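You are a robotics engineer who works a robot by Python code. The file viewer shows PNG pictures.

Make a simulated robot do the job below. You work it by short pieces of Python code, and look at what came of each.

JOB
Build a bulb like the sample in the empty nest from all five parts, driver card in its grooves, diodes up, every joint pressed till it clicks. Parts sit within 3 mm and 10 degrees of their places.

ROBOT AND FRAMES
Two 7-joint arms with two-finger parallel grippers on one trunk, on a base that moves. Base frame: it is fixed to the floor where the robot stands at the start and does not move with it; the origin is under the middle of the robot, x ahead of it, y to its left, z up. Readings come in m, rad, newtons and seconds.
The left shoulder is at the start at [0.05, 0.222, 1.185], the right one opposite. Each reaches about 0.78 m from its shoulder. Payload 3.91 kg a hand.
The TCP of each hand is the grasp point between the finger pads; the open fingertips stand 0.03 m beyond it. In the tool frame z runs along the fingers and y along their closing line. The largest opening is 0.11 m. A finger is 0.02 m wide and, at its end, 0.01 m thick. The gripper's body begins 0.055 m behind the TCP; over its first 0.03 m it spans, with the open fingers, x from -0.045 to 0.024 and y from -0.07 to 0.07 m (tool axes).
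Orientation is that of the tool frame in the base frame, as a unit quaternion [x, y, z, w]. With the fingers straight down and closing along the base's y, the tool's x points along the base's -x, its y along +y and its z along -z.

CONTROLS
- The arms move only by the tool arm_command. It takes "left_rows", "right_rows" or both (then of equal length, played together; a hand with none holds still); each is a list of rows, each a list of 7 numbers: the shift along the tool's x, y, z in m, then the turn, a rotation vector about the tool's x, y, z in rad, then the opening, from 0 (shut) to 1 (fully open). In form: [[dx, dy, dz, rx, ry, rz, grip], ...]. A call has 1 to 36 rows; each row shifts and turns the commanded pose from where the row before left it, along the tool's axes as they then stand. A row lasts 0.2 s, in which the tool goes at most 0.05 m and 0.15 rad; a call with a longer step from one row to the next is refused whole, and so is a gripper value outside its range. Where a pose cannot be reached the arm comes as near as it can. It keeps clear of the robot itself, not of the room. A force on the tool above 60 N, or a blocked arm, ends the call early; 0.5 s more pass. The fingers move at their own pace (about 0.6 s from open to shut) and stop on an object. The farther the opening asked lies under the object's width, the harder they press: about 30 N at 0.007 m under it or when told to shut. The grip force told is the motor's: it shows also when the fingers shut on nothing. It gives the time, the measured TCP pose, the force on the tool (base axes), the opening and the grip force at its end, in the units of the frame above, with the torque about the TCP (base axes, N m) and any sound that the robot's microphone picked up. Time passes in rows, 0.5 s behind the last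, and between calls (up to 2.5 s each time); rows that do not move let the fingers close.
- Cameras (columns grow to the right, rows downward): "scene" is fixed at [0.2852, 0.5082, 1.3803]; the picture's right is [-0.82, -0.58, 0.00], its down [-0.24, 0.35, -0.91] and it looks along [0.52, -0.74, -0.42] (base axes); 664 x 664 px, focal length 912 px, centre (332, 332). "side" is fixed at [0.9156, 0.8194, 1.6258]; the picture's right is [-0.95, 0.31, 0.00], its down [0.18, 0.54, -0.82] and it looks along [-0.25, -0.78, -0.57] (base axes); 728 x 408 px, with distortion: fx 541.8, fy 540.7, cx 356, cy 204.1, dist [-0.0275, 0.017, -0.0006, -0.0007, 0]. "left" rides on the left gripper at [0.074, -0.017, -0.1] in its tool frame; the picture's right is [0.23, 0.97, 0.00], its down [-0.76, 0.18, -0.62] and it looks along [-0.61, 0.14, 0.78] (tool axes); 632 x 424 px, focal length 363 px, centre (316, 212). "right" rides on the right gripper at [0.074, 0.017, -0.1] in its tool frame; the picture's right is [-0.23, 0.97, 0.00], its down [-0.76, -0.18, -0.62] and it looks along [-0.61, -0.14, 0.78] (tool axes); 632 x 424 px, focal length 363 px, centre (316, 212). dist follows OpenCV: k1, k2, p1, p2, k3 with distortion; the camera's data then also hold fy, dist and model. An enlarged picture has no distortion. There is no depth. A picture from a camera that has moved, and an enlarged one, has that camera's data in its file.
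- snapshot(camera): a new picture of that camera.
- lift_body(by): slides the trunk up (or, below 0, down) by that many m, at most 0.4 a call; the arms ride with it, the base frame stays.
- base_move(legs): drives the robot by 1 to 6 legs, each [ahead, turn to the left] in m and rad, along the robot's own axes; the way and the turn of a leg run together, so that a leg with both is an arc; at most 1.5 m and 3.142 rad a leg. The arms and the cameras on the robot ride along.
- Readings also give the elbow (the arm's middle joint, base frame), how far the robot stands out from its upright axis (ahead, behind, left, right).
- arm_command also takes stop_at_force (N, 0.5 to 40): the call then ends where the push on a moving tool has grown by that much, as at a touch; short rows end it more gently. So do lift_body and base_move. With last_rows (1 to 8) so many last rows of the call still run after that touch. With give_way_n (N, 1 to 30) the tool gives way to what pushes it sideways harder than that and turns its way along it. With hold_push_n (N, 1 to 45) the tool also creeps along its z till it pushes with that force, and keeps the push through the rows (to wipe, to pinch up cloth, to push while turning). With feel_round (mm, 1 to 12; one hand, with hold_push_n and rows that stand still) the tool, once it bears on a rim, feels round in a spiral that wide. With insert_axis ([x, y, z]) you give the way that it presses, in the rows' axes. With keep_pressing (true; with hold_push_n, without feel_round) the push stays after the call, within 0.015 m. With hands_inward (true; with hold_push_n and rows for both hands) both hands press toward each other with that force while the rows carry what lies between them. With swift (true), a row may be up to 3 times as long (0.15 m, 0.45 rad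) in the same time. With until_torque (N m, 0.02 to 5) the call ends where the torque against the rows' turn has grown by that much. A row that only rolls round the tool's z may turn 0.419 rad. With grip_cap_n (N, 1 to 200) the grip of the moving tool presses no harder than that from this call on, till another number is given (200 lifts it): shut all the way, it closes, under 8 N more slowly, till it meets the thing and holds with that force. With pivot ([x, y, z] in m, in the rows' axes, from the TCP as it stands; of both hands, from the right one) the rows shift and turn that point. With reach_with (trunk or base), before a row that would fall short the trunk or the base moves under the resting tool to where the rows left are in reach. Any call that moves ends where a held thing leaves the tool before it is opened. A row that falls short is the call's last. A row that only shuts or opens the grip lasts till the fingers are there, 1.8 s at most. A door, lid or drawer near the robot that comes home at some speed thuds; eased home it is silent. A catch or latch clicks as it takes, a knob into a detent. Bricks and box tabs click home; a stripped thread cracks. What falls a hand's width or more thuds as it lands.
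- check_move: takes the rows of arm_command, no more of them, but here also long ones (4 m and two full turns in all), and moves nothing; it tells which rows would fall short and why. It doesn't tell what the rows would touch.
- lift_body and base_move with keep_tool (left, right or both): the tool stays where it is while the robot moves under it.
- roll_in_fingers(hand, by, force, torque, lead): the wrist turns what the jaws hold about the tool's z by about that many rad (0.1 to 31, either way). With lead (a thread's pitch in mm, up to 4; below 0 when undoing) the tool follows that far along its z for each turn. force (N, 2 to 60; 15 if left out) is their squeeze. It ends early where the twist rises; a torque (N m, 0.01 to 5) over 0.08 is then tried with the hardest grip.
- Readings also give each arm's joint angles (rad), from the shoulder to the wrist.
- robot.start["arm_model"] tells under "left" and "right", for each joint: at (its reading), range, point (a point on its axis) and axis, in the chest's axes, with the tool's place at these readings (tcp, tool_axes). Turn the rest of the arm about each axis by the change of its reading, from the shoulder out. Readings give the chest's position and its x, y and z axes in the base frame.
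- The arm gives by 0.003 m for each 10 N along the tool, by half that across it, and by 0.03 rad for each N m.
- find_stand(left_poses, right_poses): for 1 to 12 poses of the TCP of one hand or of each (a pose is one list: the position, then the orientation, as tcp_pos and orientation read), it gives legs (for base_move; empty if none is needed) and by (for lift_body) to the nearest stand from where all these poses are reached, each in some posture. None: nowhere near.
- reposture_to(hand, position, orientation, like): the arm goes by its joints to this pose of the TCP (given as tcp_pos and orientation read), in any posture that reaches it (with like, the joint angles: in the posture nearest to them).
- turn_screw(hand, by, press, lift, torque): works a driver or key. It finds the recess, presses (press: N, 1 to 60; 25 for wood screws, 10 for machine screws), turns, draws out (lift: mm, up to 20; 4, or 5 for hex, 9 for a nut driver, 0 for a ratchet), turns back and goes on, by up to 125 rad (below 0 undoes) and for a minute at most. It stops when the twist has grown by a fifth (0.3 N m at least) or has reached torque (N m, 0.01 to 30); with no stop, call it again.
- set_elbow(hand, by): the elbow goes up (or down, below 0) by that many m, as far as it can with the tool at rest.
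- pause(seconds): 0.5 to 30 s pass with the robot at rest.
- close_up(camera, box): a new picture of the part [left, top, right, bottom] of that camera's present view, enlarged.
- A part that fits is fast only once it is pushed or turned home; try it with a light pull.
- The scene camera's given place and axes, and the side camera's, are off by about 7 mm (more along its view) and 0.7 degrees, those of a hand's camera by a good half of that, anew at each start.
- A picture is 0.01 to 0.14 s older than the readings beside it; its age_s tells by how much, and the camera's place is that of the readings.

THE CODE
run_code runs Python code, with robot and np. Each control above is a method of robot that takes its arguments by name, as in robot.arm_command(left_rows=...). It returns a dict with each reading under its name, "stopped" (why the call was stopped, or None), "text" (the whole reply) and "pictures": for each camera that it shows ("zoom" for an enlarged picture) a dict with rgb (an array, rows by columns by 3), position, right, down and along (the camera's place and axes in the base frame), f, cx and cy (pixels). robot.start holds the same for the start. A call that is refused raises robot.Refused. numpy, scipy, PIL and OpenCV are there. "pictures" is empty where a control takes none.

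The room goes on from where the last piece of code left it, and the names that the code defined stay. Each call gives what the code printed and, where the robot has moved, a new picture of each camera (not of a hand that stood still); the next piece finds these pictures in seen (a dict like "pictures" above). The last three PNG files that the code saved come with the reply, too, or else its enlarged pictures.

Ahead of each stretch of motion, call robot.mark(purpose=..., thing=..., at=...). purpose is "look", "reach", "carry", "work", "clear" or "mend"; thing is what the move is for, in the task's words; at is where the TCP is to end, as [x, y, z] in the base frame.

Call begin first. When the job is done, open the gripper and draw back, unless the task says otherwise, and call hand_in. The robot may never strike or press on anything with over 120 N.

Request:
begin()

```text
The code runs in /workdir/runs/start0.
time_s: 0.0
left_tcp_pos: [0.3336, 0.0755, 1.1199]
left_orientation: [-0.001, 1.0, 0.0, 0.0]
left_ft_force: [0.7, 0.2, -0.1]
left_torque: [-0.02, -0.01, 0.03]
left_finger_gap: 0.1102
left_grip_force: 0.2
left_joint angles: [1.888, 0.543, -1.466, 2.03, -1.206, 1.684, -1.616]
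left_elbow: [0.3, 0.3609, 1.2694]
right_tcp_pos: [0.3234, -0.2409, 1.0513]
right_orientation: [0.001, 1.0, -0.001, 0.0]
right_ft_force: [-0.4, 0.2, 1.0]
right_torque: [0.0, -0.01, -0.01]
right_finger_gap: 0.1101
right_grip_force: 0.0
right_joint angles: [-0.367, 2.412, 0.347, 2.286, -1.009, 0.988, -2.29]
right_elbow: [0.1502, -0.4162, 1.3926]
trunk travel left (down, up): [-0.427, 0.055]
robot x, y, heading: [0.0005, 0.0, -0.002]
stands out: [0.38, 0.293, 0.418, 0.487]
chest position: [-0.0002, -0.0, 1.1849]
chest axes: [[1.0, 0.0, 0.0], [0.0, 1.0, 0.0], [0.0, 0.0, 1.0]]
at 0 s; pictures: scene, right, left, side
```

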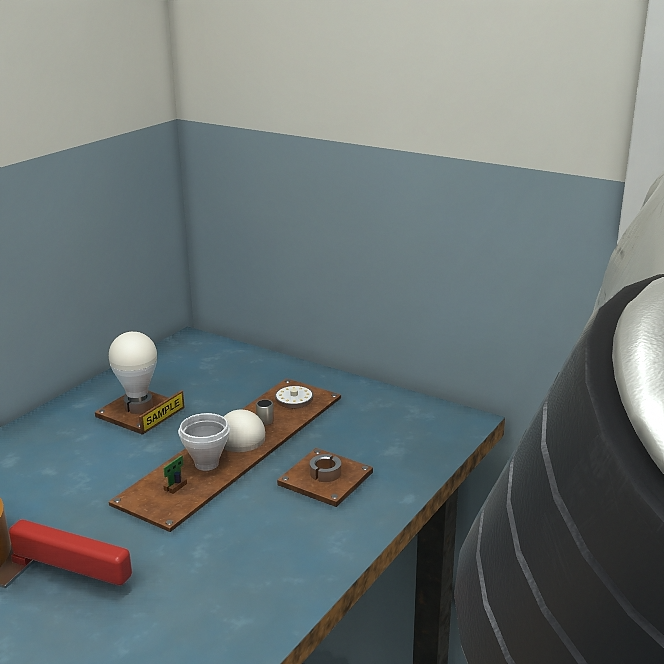

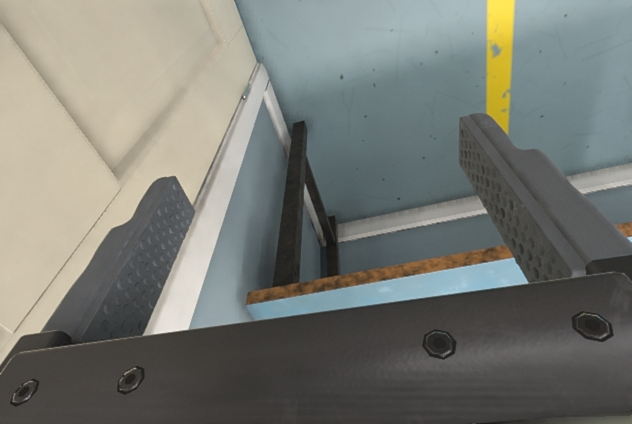

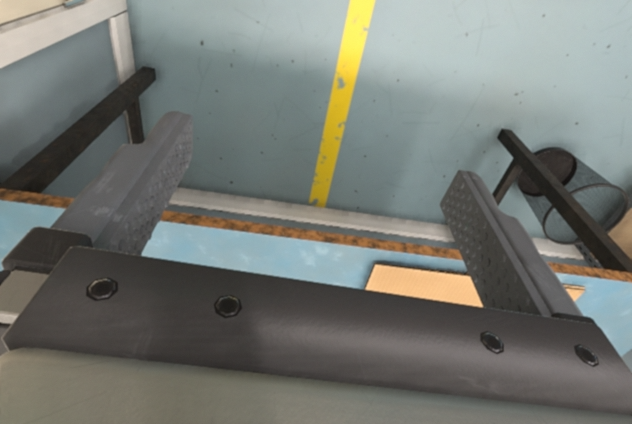

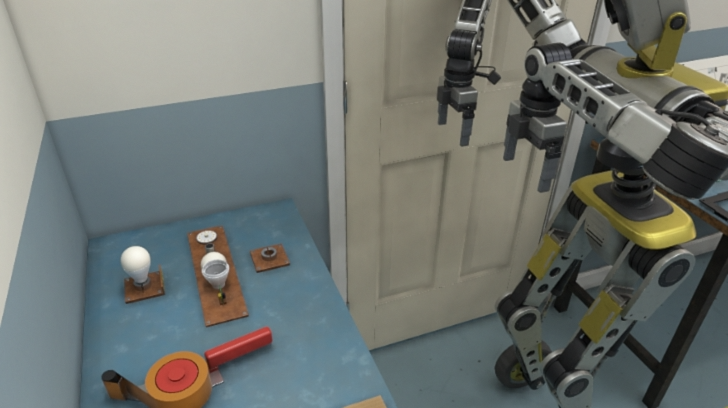

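```python
from PIL import Image
import json
print(robot.start.keys())
print(robot.start['arm_model'])
for k,v in robot.start['pictures'].items():
    print(k,{a:b for a,b in v.items() if a!='rgb'})
def save(p,name,scale=1):
    im=Image.fromarray(p['rgb'])
    if scale!=1: im=im.resize((int(im.width*scale),int(im.height*scale)),Image.LANCZOS)
    im.save(name)
Z={}
def zoom(cam,box,name):
    r=robot.close_up(camera=cam,box=box)
    p=r['pictures']['zoom']; Z[name]=p; save(p,name+'.png')
    print(name,p['rgb'].shape,{a:b for a,b in p.items() if a!='rgb'})
    return p
zoom('scene',[85,320,205,440],'s_sample')
zoom('scene',[150,390,270,510],'s_parts1')
zoom('scene',[235,360,345,470],'s_parts2')
```

```text
dict_keys(['stopped', 'text', 'time_s', 'left_tcp_pos', 'left_orientation', 'left_ft_force', 'left_torque', 'left_finger_gap', 'left_grip_force', 'left_joint angles', 'left_elbow', 'right_tcp_pos', 'right_orientation', 'right_ft_force', 'right_torque', 'right_finger_gap', 'right_grip_force', 'right_joint angles', 'right_elbow', 'trunk travel left (down, up)', 'robot x, y, heading', 'stands out', 'chest position', 'chest axes', 'pictures', 'arm_model'])
{'left': {'at': [1.8881, 0.5428, -1.46573, 2.03034, -1.20585, 1.68477, -1.61652], 'range': [[-1.15192, 2.96706], [-0.40143, 2.56563], [-2.56563, 2.56563], [0.03491, 2.51327], [-2.86234, 2.86234], [-2.00713, 2.00713], [-3.00197, 3.00197]], 'point': [[0.05, 0.1578, 0.0], [0.05, 0.2222, 0.0], [0.1226, 0.2684, 0.0238], [0.3012, 0.3589, 0.0847], [0.3242, 0.2692, 0.1023], [0.3335, 0.0748, 0.1248], [0.3335, 0.0748, 0.0698]], 'axis': [[0.0, -1.0, 0.0], [-0.312, 0.0, 0.9501], [-0.8135, -0.5165, -0.2671], [0.3617, -0.0898, -0.928], [-0.0473, 0.9923, -0.1145], [0.9989, 0.0476, 0.0001], [-0.0001, 0.0008, 1.0]], 'slides': [False, False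, False, False, False, False, False], 'tcp': [0.3335, 0.0747, -0.0652], 'tool_axes': [[-1.0, -0.0019, -0.0001], [-0.0019, 1.0, -0.0008], [0.0001, -0.0008, -1.0]]}, 'right': {'at': [-0.36582, 2.41292, 0.34802, 2.28586, -1.0081, 0.98768, -2.29022], 'range': [[-1.15192, 2.96706], [-0.40143, 2.56563], [-2.56563, 2.56563], [0.03491, 2.51327], [-2.86234, 2.86234], [-2.00713, 2.00713], [-3.00197, 3.00197]], 'point': [[0.05, -0.1578, 0.0], [0.05, -0.2222, 0.0], [0.0738, -0.2817, 0.0622], [0.1486, -0.4153, 0.2048], [0.2158, -0.3641, 0.163], [0.3234, -0.241, 0.0552], [0.3233, -0.2409, 0.0002]], 'axis': [[0.0, -1.0, 0.0], [-0.9339, 0.0, 0.3576], [0.2668, -0.6659, 0.6967], [-0.0946, 0.7013, 0.7066], [0.5492, 0.6287, -0.5505], [-0.7528, 0.6583, 0.0008], [-0.0005, 0.0007, -1.0]], 'slides': [False, False, False, False, False, False, False], 'tcp': [0.3233, -0.2409, -0.1348], 'tool_axes': [[-1.0, -0.0009, 0.0005], [-0.0009, 1.0, 0.0007], [-0.0005, 0.0007, -1.0]]}}
scene {'position': array([0.2852, 0.5082, 1.3803]), 'right': array([-0.8175, -0.5759,  0.    ]), 'down': array([-0.2446,  0.3473, -0.9053]), 'along': array([ 0.5214, -0.7401, -0.4248]), 'f': 912.2, 'cx': 332.0, 'cy': 332.0, 'age_s': 0.081}
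right {'position': array([ 0.2509, -0.224 ,  1.1525]), 'right': array([0.2256, 0.9742, 0.0012]), 'down': array([ 0.763 , -0.1774,  0.6216]), 'along': array([ 0.6058, -0.1393, -0.7832]), 'f': 363.1, 'cx': 316.0, 'cy': 212.0, 'age_s': 0.082}
left {'position': array([0.2616, 0.0567, 1.2203]), 'right': array([-0.2282,  0.9736, -0.0011]), 'down': array([0.7613, 0.1791, 0.6232]), 'along': array([ 0.6069,  0.1414, -0.7821]), 'f': 363.1, 'cx': 316.0, 'cy': 212.0, 'age_s': 0.099}
side {'position': array([0.9156, 0.8194, 1.6258]), 'right': array([-0.9508,  0.3099,  0.    ]), 'down': array([ 0.1769,  0.5425, -0.8212]), 'along': array([-0.2545, -0.7808, -0.5706]), 'f': 541.8, 'cx': 356.0, 'cy': 204.1, 'fy': 540.7, 'dist': array([-0.0275,  0.017 , -0.0006, -0.0007,  0.    ]), 'model': 'radial', 'age_s': 0.086}
s_sample (664, 664, 3) {'position': array([0.2852, 0.5082, 1.3803]), 'right': array([-0.8175, -0.5759,  0.    ]), 'down': array([-0.2446,  0.3473, -0.9053]), 'along': array([ 0.5214, -0.7401, -0.4248]), 'f': 5047.3, 'cx': 1366.7, 'cy': 66.4, 'age_s': 0.081}
s_parts1 (664, 664, 3) {'position': array([0.2852, 0.5082, 1.3803]), 'right': array([-0.8175, -0.5759,  0.    ]), 'down': array([-0.2446,  0.3473, -0.9053]), 'along': array([ 0.5214, -0.7401, -0.4248]), 'f': 5047.3, 'cx': 1007.1, 'cy': -320.9, 'age_s': 0.081}
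s_parts2 (664, 664, 3) {'position': array([0.2852, 0.5082, 1.3803]), 'right': array([-0.8175, -0.5759,  0.    ]), 'down': array([-0.2446,  0.3473, -0.9053]), 'along': array([ 0.5214, -0.7401, -0.4248]), 'f': 5506.1, 'cx': 585.5, 'cy': -169.0, 'age_s': 0.081}
at 0 s; pictures: s_sample.png, s_parts1.png, s_parts2.png
```

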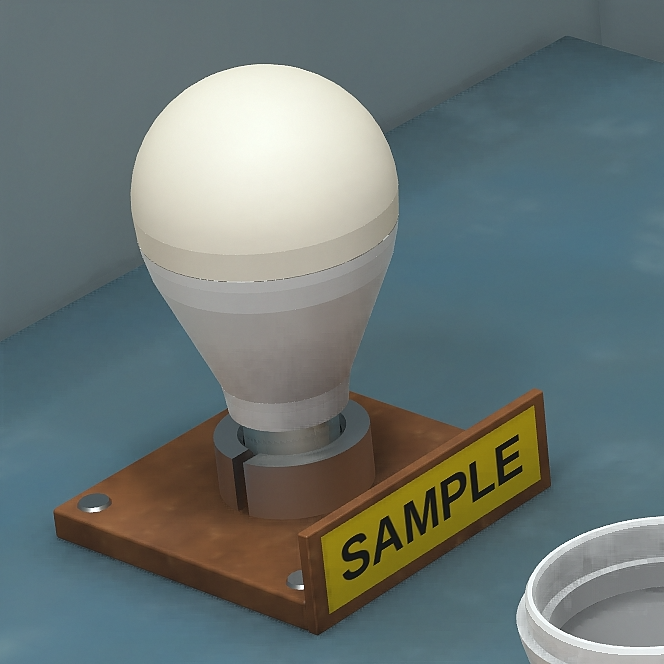

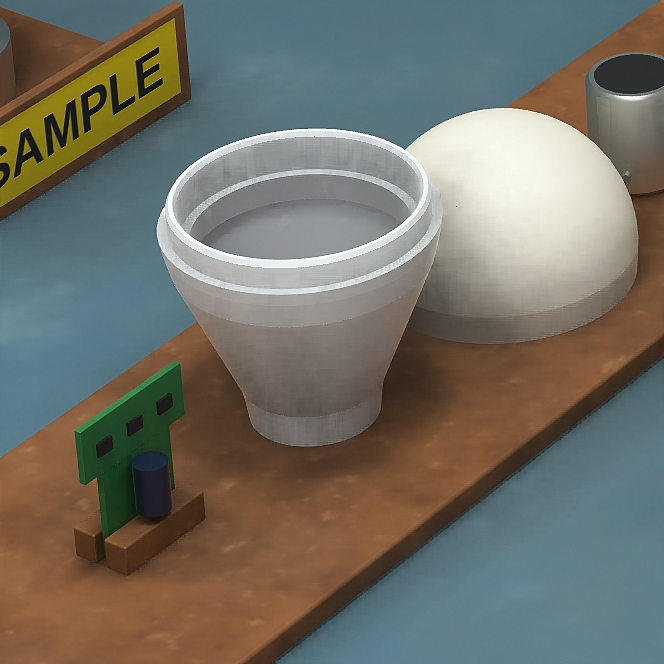

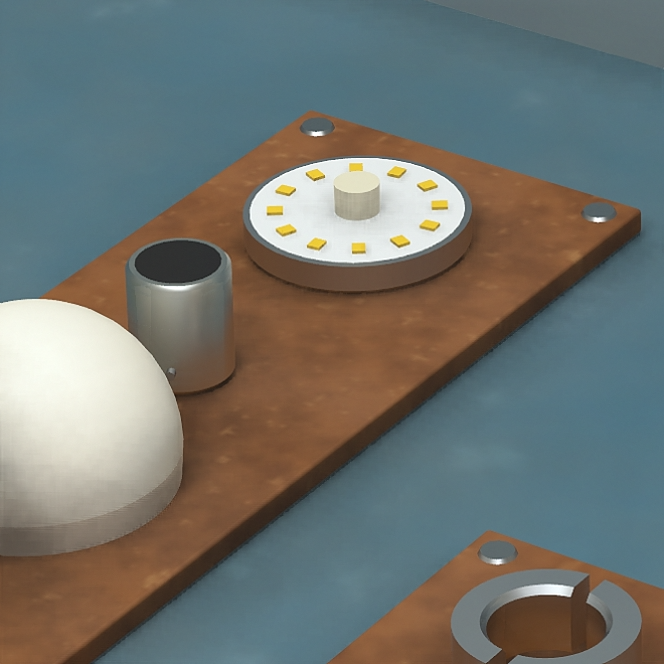

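```python
zoom('scene',[270,415,380,525],'s_nest')
zoom('side',[180,215,300,335],'d_parts')
zoom('side',[105,230,185,310],'d_sample')
```

```text
s_nest (664, 664, 3) {'position': array([0.2852, 0.5082, 1.3803]), 'right': array([-0.8175, -0.5759,  0.    ]), 'down': array([-0.2446,  0.3473, -0.9053]), 'along': array([ 0.5214, -0.7401, -0.4248]), 'f': 5506.1, 'cx': 374.3, 'cy': -501.0, 'age_s': 0.081}
d_parts (409, 728, 3) {'position': array([0.9156, 0.8194, 1.6258]), 'right': array([-0.9508,  0.3099,  0.    ]), 'down': array([ 0.1769,  0.5425, -0.8212]), 'along': array([-0.2545, -0.7808, -0.5706]), 'f': 1831.9, 'cx': 757.1, 'cy': -37.0, 'age_s': 0.086}
d_sample (409, 728, 3) {'position': array([0.9156, 0.8194, 1.6258]), 'right': array([-0.9508,  0.3099,  0.    ]), 'down': array([ 0.1769,  0.5425, -0.8212]), 'along': array([-0.2545, -0.7808, -0.5706]), 'f': 2741.2, 'cx': 1435.7, 'cy': -131.8, 'age_s': 0.086}
at 0 s; pictures: s_nest.png, d_parts.png, d_sample.png
```

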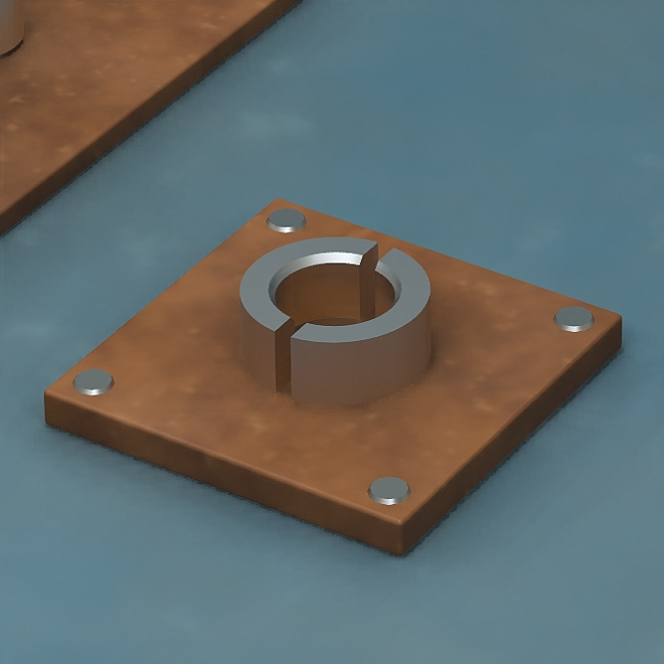

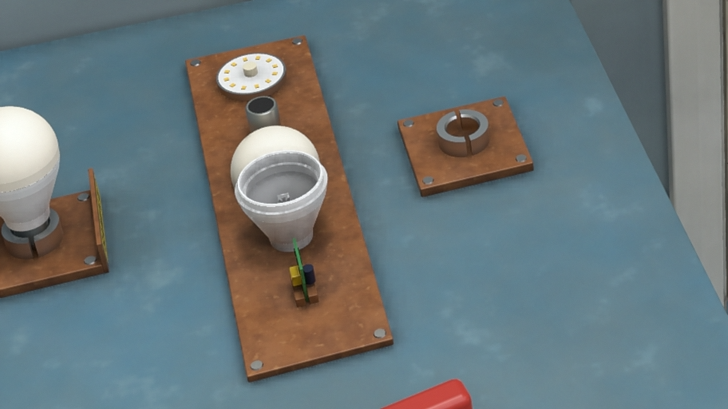

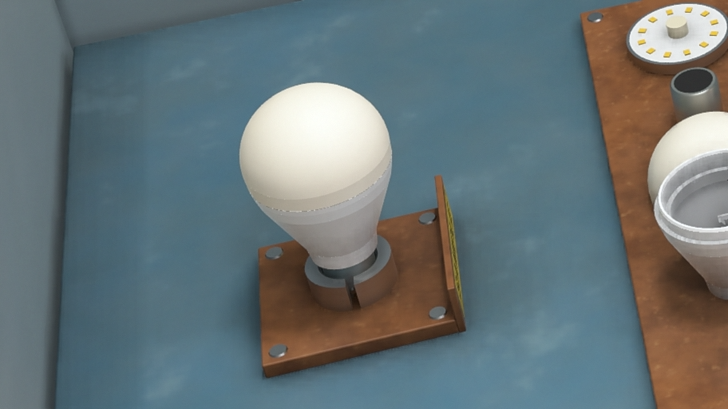

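```python
zoom('side',[150,218,271,286],'d_far')
zoom('side',[160,260,281,328],'d_near')
zoom('side',[210,224,331,292],'d_nest')
for n in ['d_far','d_near','d_nest']: save(Z[n],n+'.png',2)
```

```text
d_far (409, 728, 3) {'position': array([0.9156, 0.8194, 1.6258]), 'right': array([-0.9508,  0.3099,  0.    ]), 'down': array([ 0.1769,  0.5425, -0.8212]), 'along': array([-0.2545, -0.7808, -0.5706]), 'f': 3234.1, 'cx': 1234.7, 'cy': -83.5, 'age_s': 0.086}
d_near (409, 728, 3) {'position': array([0.9156, 0.8194, 1.6258]), 'right': array([-0.9508,  0.3099,  0.    ]), 'down': array([ 0.1769,  0.5425, -0.8212]), 'along': array([-0.2545, -0.7808, -0.5706]), 'f': 3222.4, 'cx': 1172.1, 'cy': -333.6, 'age_s': 0.086}
d_nest (409, 728, 3) {'position': array([0.9156, 0.8194, 1.6258]), 'right': array([-0.9508,  0.3099,  0.    ]), 'down': array([ 0.1769,  0.5425, -0.8212]), 'along': array([-0.2545, -0.7808, -0.5706]), 'f': 3238.1, 'cx': 876.1, 'cy': -119.4, 'age_s': 0.086}
at 0 s; pictures: d_far.png, d_near.png, d_nest.png
```

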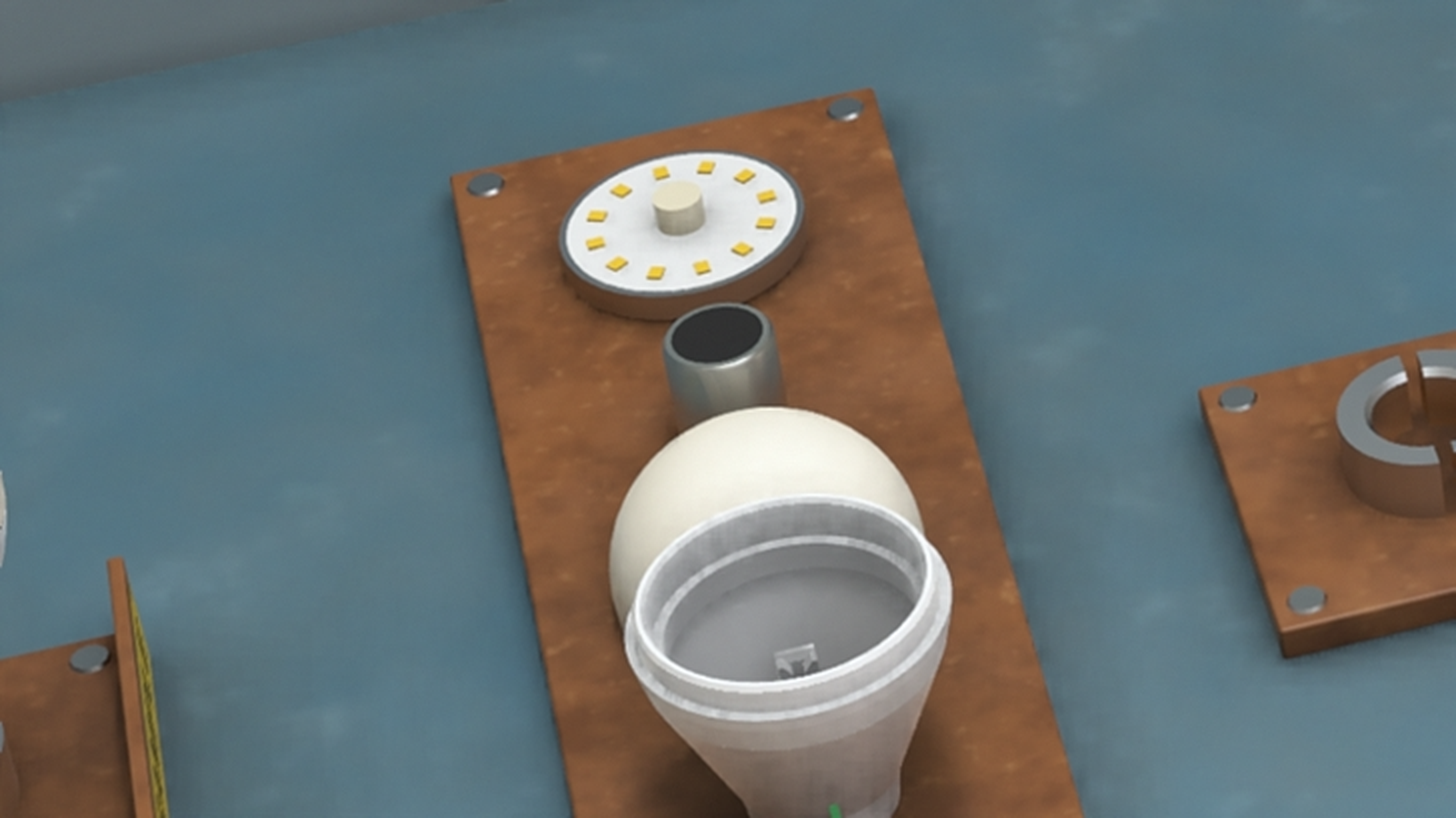

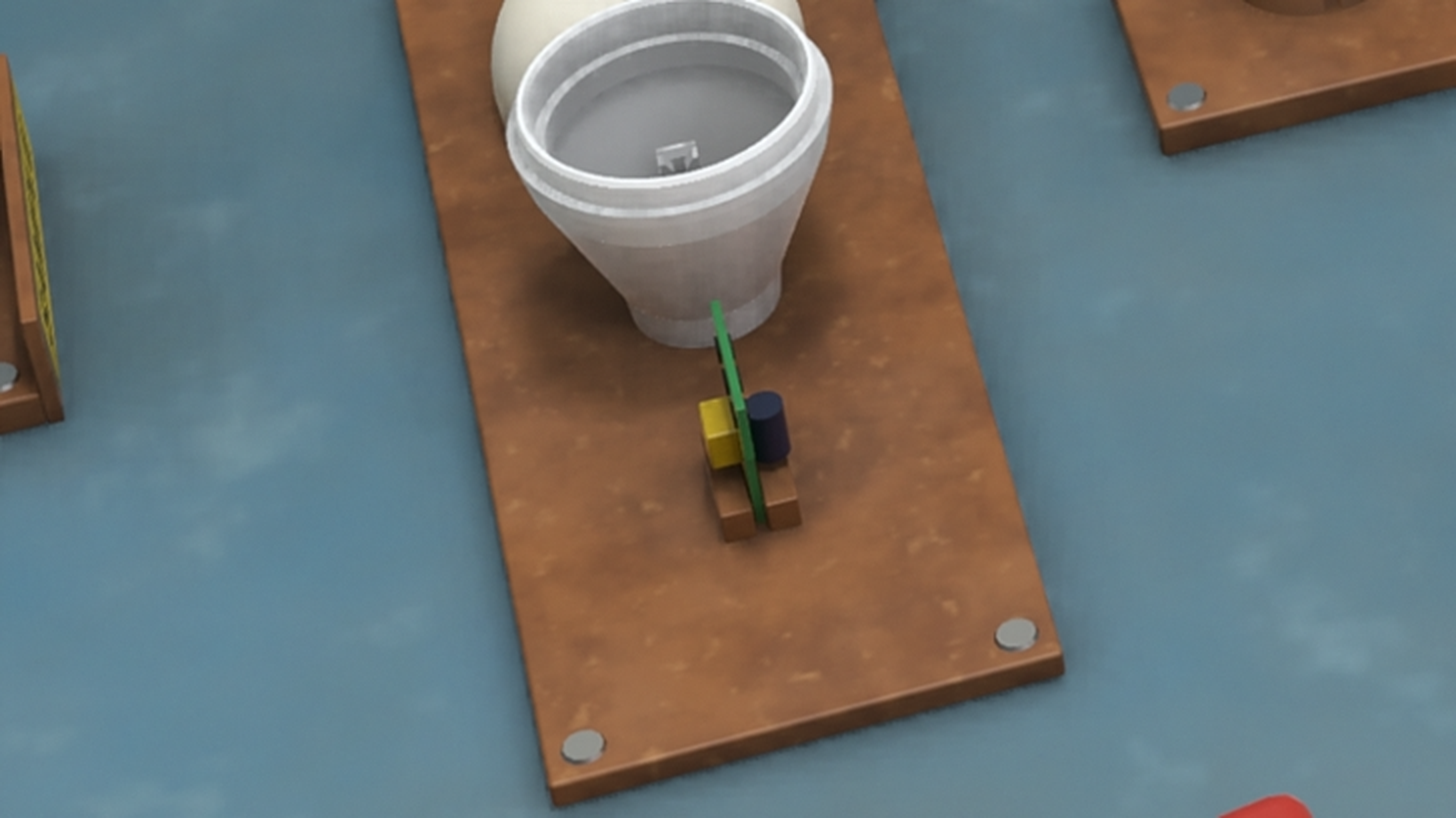

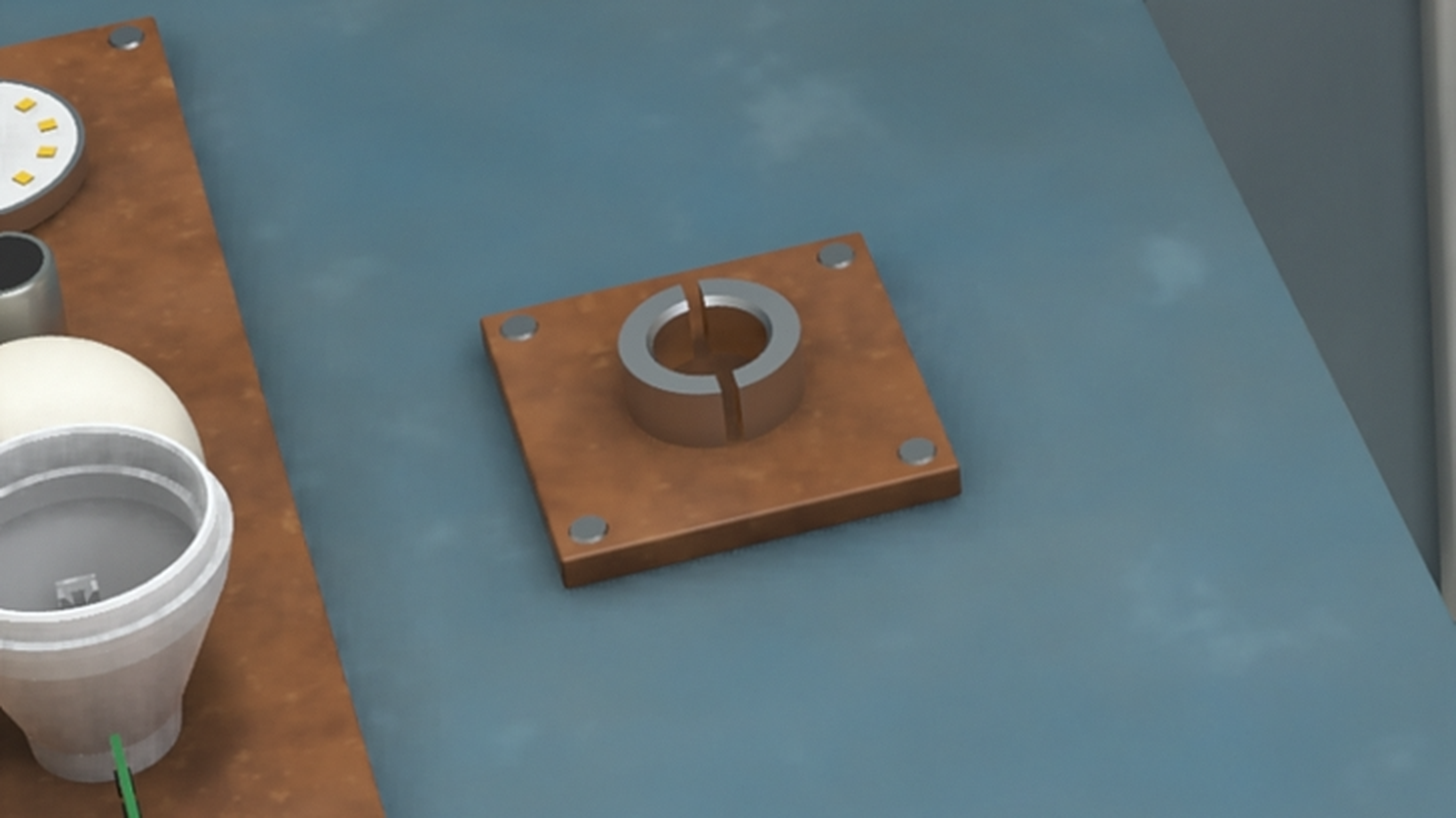

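```python
zoom('scene',[100,430,210,540],'s_card')
def ray(p,u,v):
    d=p['along']+p['right']*(u-p['cx'])/p['f']+p['down']*(v-p['cy'])/p.get('fy',p['f'])
    return np.array(p['position'],float),d/np.linalg.norm(d)
def tri(rays):
    A=np.zeros((3,3));b=np.zeros(3)
    for o,d in rays:
        M=np.eye(3)-np.outer(d,d);A+=M;b+=M@o
    x=np.linalg.solve(A,b)
    return x,[np.linalg.norm(np.cross(x-o,d)) for o,d in rays]
def proj(p,X):
    d=np.asarray(X)-p['position']
    z=d@p['along']
    return np.stack([p['cx']+p['f']*(d@p['right'])/z,p['cy']+p.get('fy',p['f'])*(d@p['down'])/z],-1)
def onz(p,u,v,z):
    o,d=ray(p,u,v);return o+d*(z-o[2])/d[2]
np.set_printoptions(precision=4,suppress=True,linewidth=160)
pts={
'n_farL':[('s_nest',286,219),('d_nest',519/2,326/2)],
'n_farR':[('s_nest',574,317),('d_nest',836/2,254/2)],
'n_nearL':[('s_nest',93,380),('d_nest',588/2,527/2)],
'n_nearR':[('s_nest',389,489),('d_nest',917/2,449/2)],
'n_ring':[('s_nest',335,289),('d_nest',710/2,335/2)],
't_farL':[('s_parts2',317,125),('d_far',486/2,183/2)],
't_farR':[('s_parts2',598,211),('d_far',845/2,107/2)],
'knob':[('s_parts2',357,182),('d_far',677/2,195/2)],
'cap':[('s_parts2',178,261),('d_far',717/2,334/2)],
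'hous':[('s_parts1',298,197),('d_far',783/2,591/2)],
'cardA':[('s_parts1',77,430),('d_near',741/2,410/2)],
'cardB':[('s_parts1',178,363),('d_near',716/2,303/2)],
}
for k,l in pts.items():
    print(k,*tri([ray(Z[n],u,v) for n,u,v in l]))
```

```text
s_card (664, 664, 3) {'position': array([0.2852, 0.5082, 1.3803]), 'right': array([-0.8175, -0.5759,  0.    ]), 'down': array([-0.2446,  0.3473, -0.9053]), 'along': array([ 0.5214, -0.7401, -0.4248]), 'f': 5506.1, 'cx': 1400.4, 'cy': -591.6, 'age_s': 0.081}
n_farL [ 0.8382 -0.241   0.7766] [np.float64(0.007850598973605627), np.float64(0.007850598973605712)]
n_farR [ 0.7715 -0.244   0.7769] [np.float64(0.00815387541024165), np.float64(0.008153875410241446)]
n_nearL [ 0.8354 -0.1747  0.7764] [np.float64(0.007586616304829923), np.float64(0.007586616304829861)]
n_nearR [ 0.7686 -0.1776  0.7767] [np.float64(0.0077947548362502445), np.float64(0.00779475483625013)]
n_ring [ 0.8033 -0.209   0.7905] [np.float64(0.007805095127465479), np.float64(0.0078050951274653314)]
t_farL [ 0.9802 -0.3659  0.7744] [np.float64(0.007918550360373302), np.float64(0.007918550360373207)]
t_farR [ 0.9035 -0.369   0.7748] [np.float64(0.00805538779710672), np.float64(0.008055387797106763)]
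knob [ 0.9411 -0.3302  0.788 ] [np.float64(0.0077999884758860214), np.float64(0.007799988475885929)]
cap [ 0.9374 -0.2638  0.8003] [np.float64(0.007525661080811322), np.float64(0.007525661080811392)]
hous [ 0.9326 -0.1479  0.8266] [np.float64(0.00694349135089782), np.float64(0.006943491350897792)]
cardA [ 0.9293 -0.0772  0.8081] [np.float64(0.00701890896092407), np.float64(0.007018908960924173)]
cardB [ 0.9303 -0.1074  0.8076] [np.float64(0.007029498815439237), np.float64(0.007029498815439081)]
at 0 s; pictures: s_card.png
```

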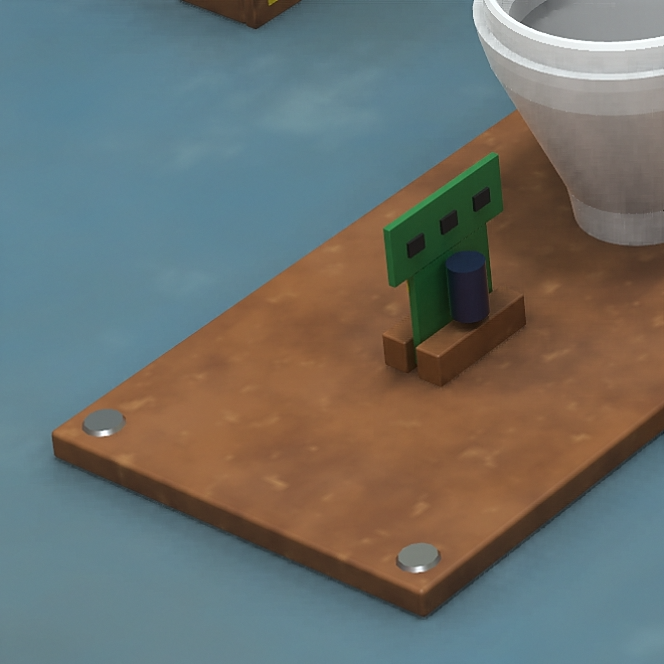

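```python
import cv2
S=robot.start['pictures']
def undist(p,u,v):
    if 'dist' not in p: return u,v
    K=np.array([[p['f'],0,p['cx']],[0,p['fy'],p['cy']],[0,0,1]])
    q=cv2.undistortPoints(np.array([[[u,v]]],float),K,p['dist'],P=K)[0,0]
    return q
for nm,a,b in [('table front right corner',(505,419),(291,198)),('table back right',(190,327),(88,238)),('wall corner paint',(177,120),(47,122)),('paint at door frame',(625,182),(324,82))]:
    print(nm,*tri([ray(S['scene'],*a),ray(S['side'],*undist(S['side'],*b))]))
print(onz(S['scene'],282,662,0.765),onz(S['side'],*undist(S['side'],395,407),0.765))
print('near screws',tri([ray(Z['s_card'],104,420),ray(Z['d_near'],584/2,744/2)]),tri([ray(Z['s_card'],418,555),ray(Z['d_near'],1016/2,632/2)]))
zoom('side',[400,140,728,408],'d_base')
zoom('side',[400,0,728,200],'d_hands')
q=[0,1,0,0]
print(robot.find_stand(right_poses=[[0.803,-0.209,0.80]+q,[0.94,-0.33,0.80]+q,[0.93,-0.09,0.82]+q,[0.94,-0.33,0.95]+q,[0.803,-0.209,0.98]+q])['text'])
```

```text
table front right corner [ 0.6947 -0.46    0.7643] [np.float64(0.008242866970341867), np.float64(0.008242866970342055)]
table back right [ 1.2354 -0.4416  0.7617] [np.float64(0.0061858673684561695), np.float64(0.006185867368456244)]
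wall corner paint [ 1.2349 -0.4457  1.0913] [np.float64(0.005968726122953429), np.float64(0.005968726122953394)]
paint at door frame [ 0.5832 -0.4618  1.0994] [np.float64(0.00828628334176516), np.float64(0.008286283341765076)]
[0.6759 0.0315 0.765 ] [0.6646 0.2777 0.765 ]
near screws (array([ 0.9661, -0.0378,  0.7736]), [np.float64(0.0066015686616251856), np.float64(0.006601568661625199)]) (array([ 0.8893, -0.0411,  0.7739]), [np.float64(0.006836378702739487), np.float64(0.006836378702739388)])
d_base (409, 728, 3) {'position': array([0.9156, 0.8194, 1.6258]), 'right': array([-0.9508,  0.3099,  0.    ]), 'down': array([ 0.1769,  0.5425, -0.8212]), 'along': array([-0.2545, -0.7808, -0.5706]), 'f': 814.9, 'cx': 157.2, 'cy': 97.3, 'age_s': 0.086}
d_hands (409, 728, 3) {'position': array([0.9156, 0.8194, 1.6258]), 'right': array([-0.9508,  0.3099,  0.    ]), 'down': array([ 0.1769,  0.5425, -0.8212]), 'along': array([-0.2545, -0.7808, -0.5706]), 'f': 1092.6, 'cx': -37.1, 'cy': 416.7, 'age_s': 0.086}
legs: [[0.45, 0.0]]
by: -0.1
at 0 s; pictures: scene, side, d_base.png, d_hands.png
```

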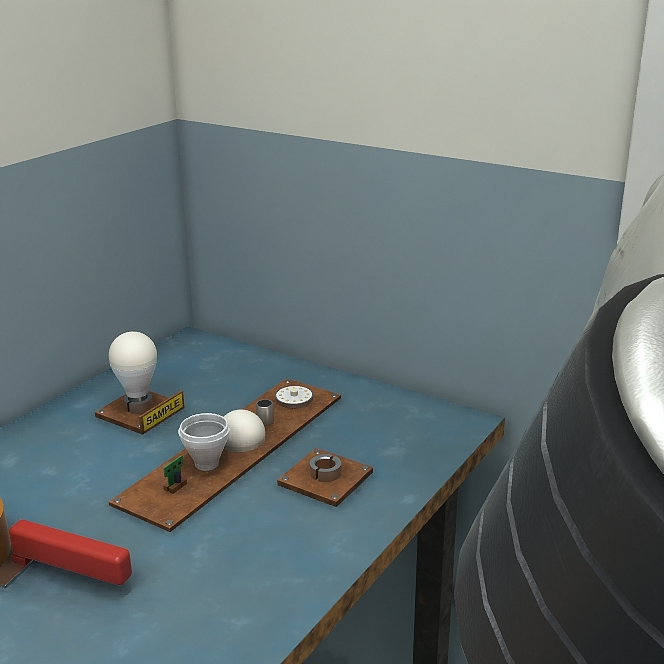

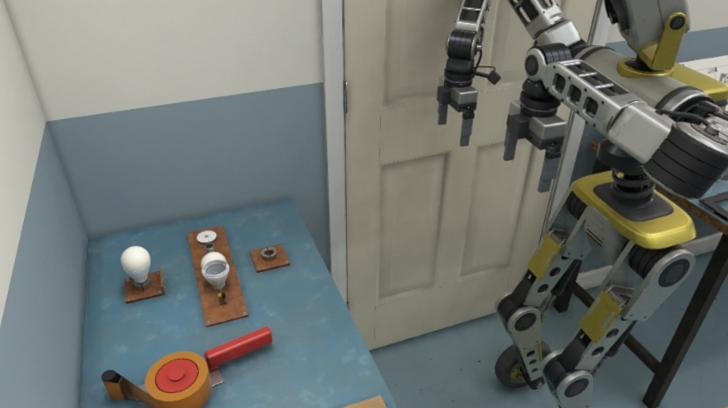

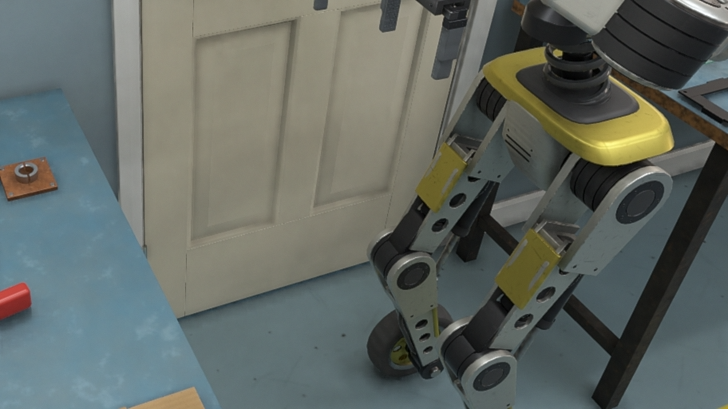

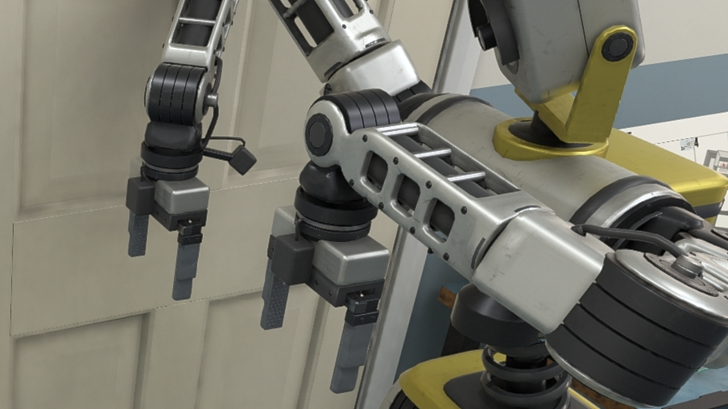

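```python
from scipy.spatial.transform import Rotation as Rot
from scipy.optimize import least_squares
print('table corner',onz(S['right'],247,305,0.765),onz(S['right'],512,258,0.765))
print('table edge left cam',onz(S['left'],170,221,0.765),onz(S['left'],630,281,0.765))
print('skirting floor',onz(S['right'],270,80,0),onz(S['right'],292,140,0),onz(S['right'],338,220,0), 'door',onz(S['right'],235,3,0),onz(S['right'],258,60,0))
print('legs',onz(S['right'],300,122,0),onz(S['left'],505,131,0),'basket',onz(S['left'],548,170,0))
AM=robot.start['arm_model']
def fk(q,hand='right'):
    m=AM[hand];R=np.eye(3);t=np.zeros(3);P=[]
    for i in range(7):
        p=np.array(m['point'][i]);a=np.array(m['axis'][i]);a=a/np.linalg.norm(a)
        P.append(R@p+t)
        Ri=Rot.from_rotvec(a*(q[i]-m['at'][i])).as_matrix()
        t=R@(p-Ri@p)+t;R=R@Ri
    return R@np.array(m['tcp'])+t,R@np.array(m['tool_axes']).T,np.array(P)
def Rz(a): return Rot.from_euler('z',a).as_matrix()
R0=np.diag([-1.,1,-1])
Rw=Rz(np.radians(-90+2.4))@R0
print(Rw)
for L,th,lift in [(0.36,0.6,-0.1),(0.36,0.55,-0.1),(0.38,0.5,-0.08),(0.38,0.55,0)]:
    b=np.array([L/th*np.sin(th),L/th*(1-np.cos(th)),1.185+lift]);Rb=Rz(th)
    sh=b+Rb@[0.05,-0.222,0]
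    print(L,th,lift,'base',b,'shoulder',sh,'left elbow',b+Rb@[0.3,0.361,0.085],'left tcp',b+Rb@[0.334,0.075,-0.065])
    for P in [(0.803,-0.209,0.82),(0.803,-0.209,0.95),(0.941,-0.33,0.81),(0.93,-0.092,0.83),(0.941,-0.33,0.92)]:
        w=np.array(P)+[0,0,0.19];d=np.linalg.norm(w-sh);r=np.sqrt(max(0,0.2935**2-d*d/4));u=(w-sh)/d
        print('   ',P,round(d,3),'worst elbow y',round((w[1]+sh[1])/2-r*np.sqrt(1-u[1]**2)-0.07,3))
r=robot.check_move(right_rows=[[-0.05,0,0,0,0,1.0,1]]);print(r['text'],r.keys())
```

```text
table corner [ 0.7217 -0.4536  0.765 ] [ 0.7047 -0.0235  0.765 ]
table edge left cam [ 0.688  -0.0893  0.765 ] [0.6413 0.7537 0.765 ]
skirting floor [ 0.5933 -0.4503  0.    ] [ 0.8098 -0.4382  0.    ] [ 1.204  -0.3501  0.    ] door [ 0.3683 -0.481   0.    ] [ 0.5274 -0.4677  0.    ]
legs [ 0.751 -0.394  0.   ] [0.683 0.862 0.   ] basket [0.7941 1.1169 0.    ]
[[-0.0419  0.9991  0.    ]
 [ 0.9991  0.0419  0.    ]
 [ 0.      0.     -1.    ]]
0.36 0.6 -0.1 base [0.3388 0.1048 1.085 ] shoulder [ 0.5054 -0.0502  1.085 ] left elbow [0.3826 0.5721 1.17  ] left tcp [0.5721 0.3553 1.02  ]
    (0.803, -0.209, 0.82) 0.346 worst elbow y -0.41
    (0.803, -0.209, 0.95) 0.342 worst elbow y -0.411
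    (0.941, -0.33, 0.81) 0.525 worst elbow y -0.371
    (0.93, -0.092, 0.83) 0.432 worst elbow y -0.339
    (0.941, -0.33, 0.92) 0.518 worst elbow y -0.376
0.36 0.55 -0.1 base [0.3421 0.0965 1.085 ] shoulder [ 0.5008 -0.0666  1.085 ] left elbow [0.4092 0.5611 1.17  ] left tcp [0.5877 0.335  1.02  ]
    (0.803, -0.209, 0.82) 0.342 worst elbow y -0.425
    (0.803, -0.209, 0.95) 0.339 worst elbow y -0.425
    (0.941, -0.33, 0.81) 0.52 worst elbow y -0.386
    (0.93, -0.092, 0.83) 0.435 worst elbow y -0.346
    (0.941, -0.33, 0.92) 0.514 worst elbow y -0.39
0.38 0.5 -0.08 base [0.3644 0.093  1.105 ] shoulder [ 0.5147 -0.0778  1.105 ] left elbow [0.4546 0.5537 1.19  ] left tcp [0.6215 0.319  1.04  ]
    (0.803, -0.209, 0.82) 0.331 worst elbow y -0.436
    (0.803, -0.209, 0.95) 0.319 worst elbow y -0.438
    (0.941, -0.33, 0.81) 0.506 worst elbow y -0.403
    (0.93, -0.092, 0.83) 0.424 worst elbow y -0.358
    (0.941, -0.33, 0.92) 0.495 worst elbow y -0.409
0.38 0.55 0 base [0.3611 0.1019 1.185 ] shoulder [ 0.5198 -0.0612  1.185 ] left elbow [0.4282 0.5665 1.27  ] left tcp [0.6067 0.3404 1.12  ]
    (0.803, -0.209, 0.82) 0.364 worst elbow y -0.415
    (0.803, -0.209, 0.95) 0.323 worst elbow y -0.423
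    (0.941, -0.33, 0.81) 0.533 worst elbow y -0.372
    (0.93, -0.092, 0.83) 0.443 worst elbow y -0.339
    (0.941, -0.33, 0.92) 0.505 worst elbow y -0.392
every row is in reach dict_keys(['stopped', 'text', 'every row is in reach', 'pictures'])
at 0 s; pictures: scene, side
```

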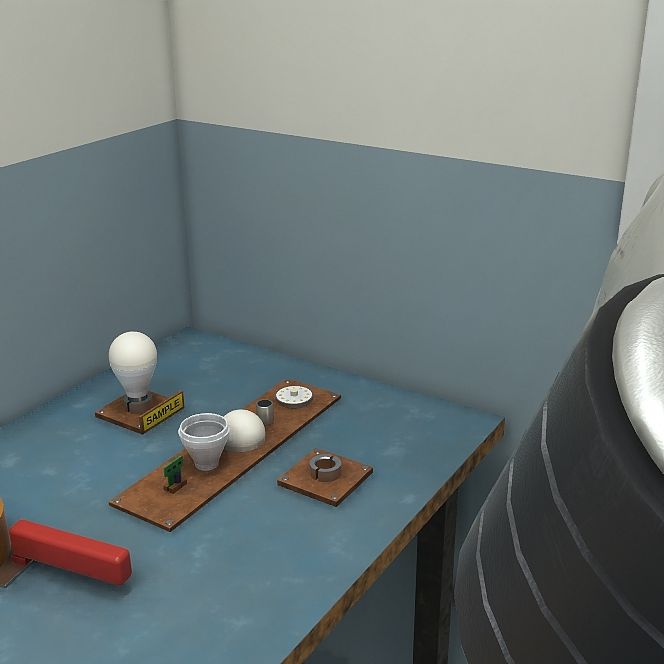

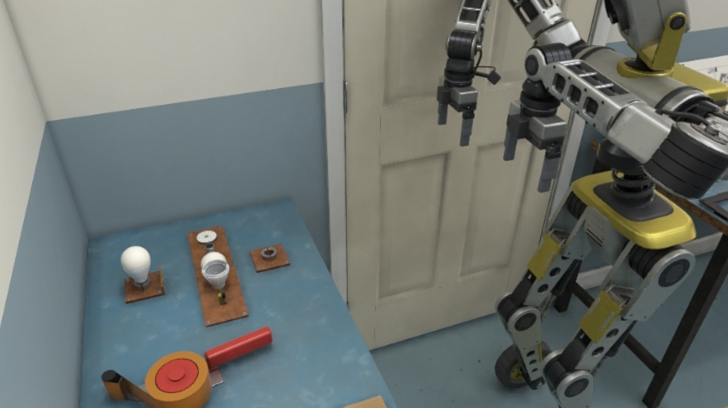

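```python
zoom('scene',[190,370,300,480],'s_dome')
robot.mark(purpose='reach',thing='bulb cap on the parts tray',at=[0.746,0.09,0.951])
r=robot.base_move(legs=[[0.365,0.6]]);print(r['text'])
if not r['stopped']:
    r=robot.lift_body(by=-0.1);print(r['text'])
last=r
```

```text
s_dome (664, 664, 3) {'position': array([0.2852, 0.5082, 1.3803]), 'right': array([-0.8175, -0.5759,  0.    ]), 'down': array([-0.2446,  0.3473, -0.9053]), 'along': array([ 0.5214, -0.7401, -0.4248]), 'f': 5506.1, 'cx': 857.2, 'cy': -229.4, 'age_s': 0.081}
time_s: 2.7
left_tcp_pos: [0.5717, 0.3601, 1.1204]
left_orientation: [-0.302, 0.953, 0.0, 0.0]
left_ft_force: [-0.3, 0.0, 0.0]
left_torque: [0.0, 0.0, -0.01]
left_finger_gap: 0.1102
left_grip_force: 0.0
left_joint angles: [1.888, 0.543, -1.464, 2.032, -1.206, 1.684, -1.616]
left_elbow: [0.382, 0.5753, 1.2694]
right_tcp_pos: [0.7429, 0.0967, 1.0518]
right_orientation: [-0.301, 0.953, 0.0, 0.001]
right_ft_force: [0.5, 0.0, 0.5]
right_torque: [-0.03, -0.02, 0.01]
right_finger_gap: 0.1101
right_grip_force: 0.0
right_joint angles: [-0.368, 2.414, 0.349, 2.286, -1.009, 0.986, -2.288]
right_elbow: [0.7019, -0.1447, 1.3914]
trunk travel left (down, up): [-0.427, 0.055]
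robot x, y, heading: [0.3406, 0.1079, 0.612]
stands out: [0.379, 0.293, 0.418, 0.487]
chest position: [0.3411, 0.1087, 1.1858]
chest axes: [[0.8187, 0.5743, 0.0001], [-0.5743, 0.8187, 0.0], [-0.0001, 0.0, 1.0]]
time_s: 4.5
left_tcp_pos: [0.5717, 0.3604, 1.0202]
left_orientation: [-0.302, 0.953, 0.0, 0.0]
left_ft_force: [0.8, -0.1, 0.3]
left_torque: [0.03, -0.03, -0.04]
left_finger_gap: 0.1102
left_grip_force: 0.0
left_joint angles: [1.89, 0.543, -1.464, 2.03, -1.203, 1.686, -1.616]
left_elbow: [0.3816, 0.5736, 1.1695]
right_tcp_pos: [0.7454, 0.0973, 0.951]
right_orientation: [-0.301, 0.953, 0.001, 0.0]
right_ft_force: [0.0, -0.1, -0.2]
right_torque: [0.03, 0.01, -0.02]
right_finger_gap: 0.1101
right_grip_force: 0.0
right_joint angles: [-0.365, 2.412, 0.351, 2.285, -1.007, 0.99, -2.29]
right_elbow: [0.7037, -0.1478, 1.2921]
trunk travel left (down, up): [-0.327, 0.155]
robot x, y, heading: [0.3409, 0.1081, 0.613]
stands out: [0.379, 0.293, 0.418, 0.487]
chest position: [0.3418, 0.1093, 1.0843]
chest axes: [[0.8186, 0.5744, 0.0001], [-0.5744, 0.8186, -0.0001], [-0.0001, 0.0, 1.0]]
at 5 s; pictures: scene, right, left, side, s_dome.png
```

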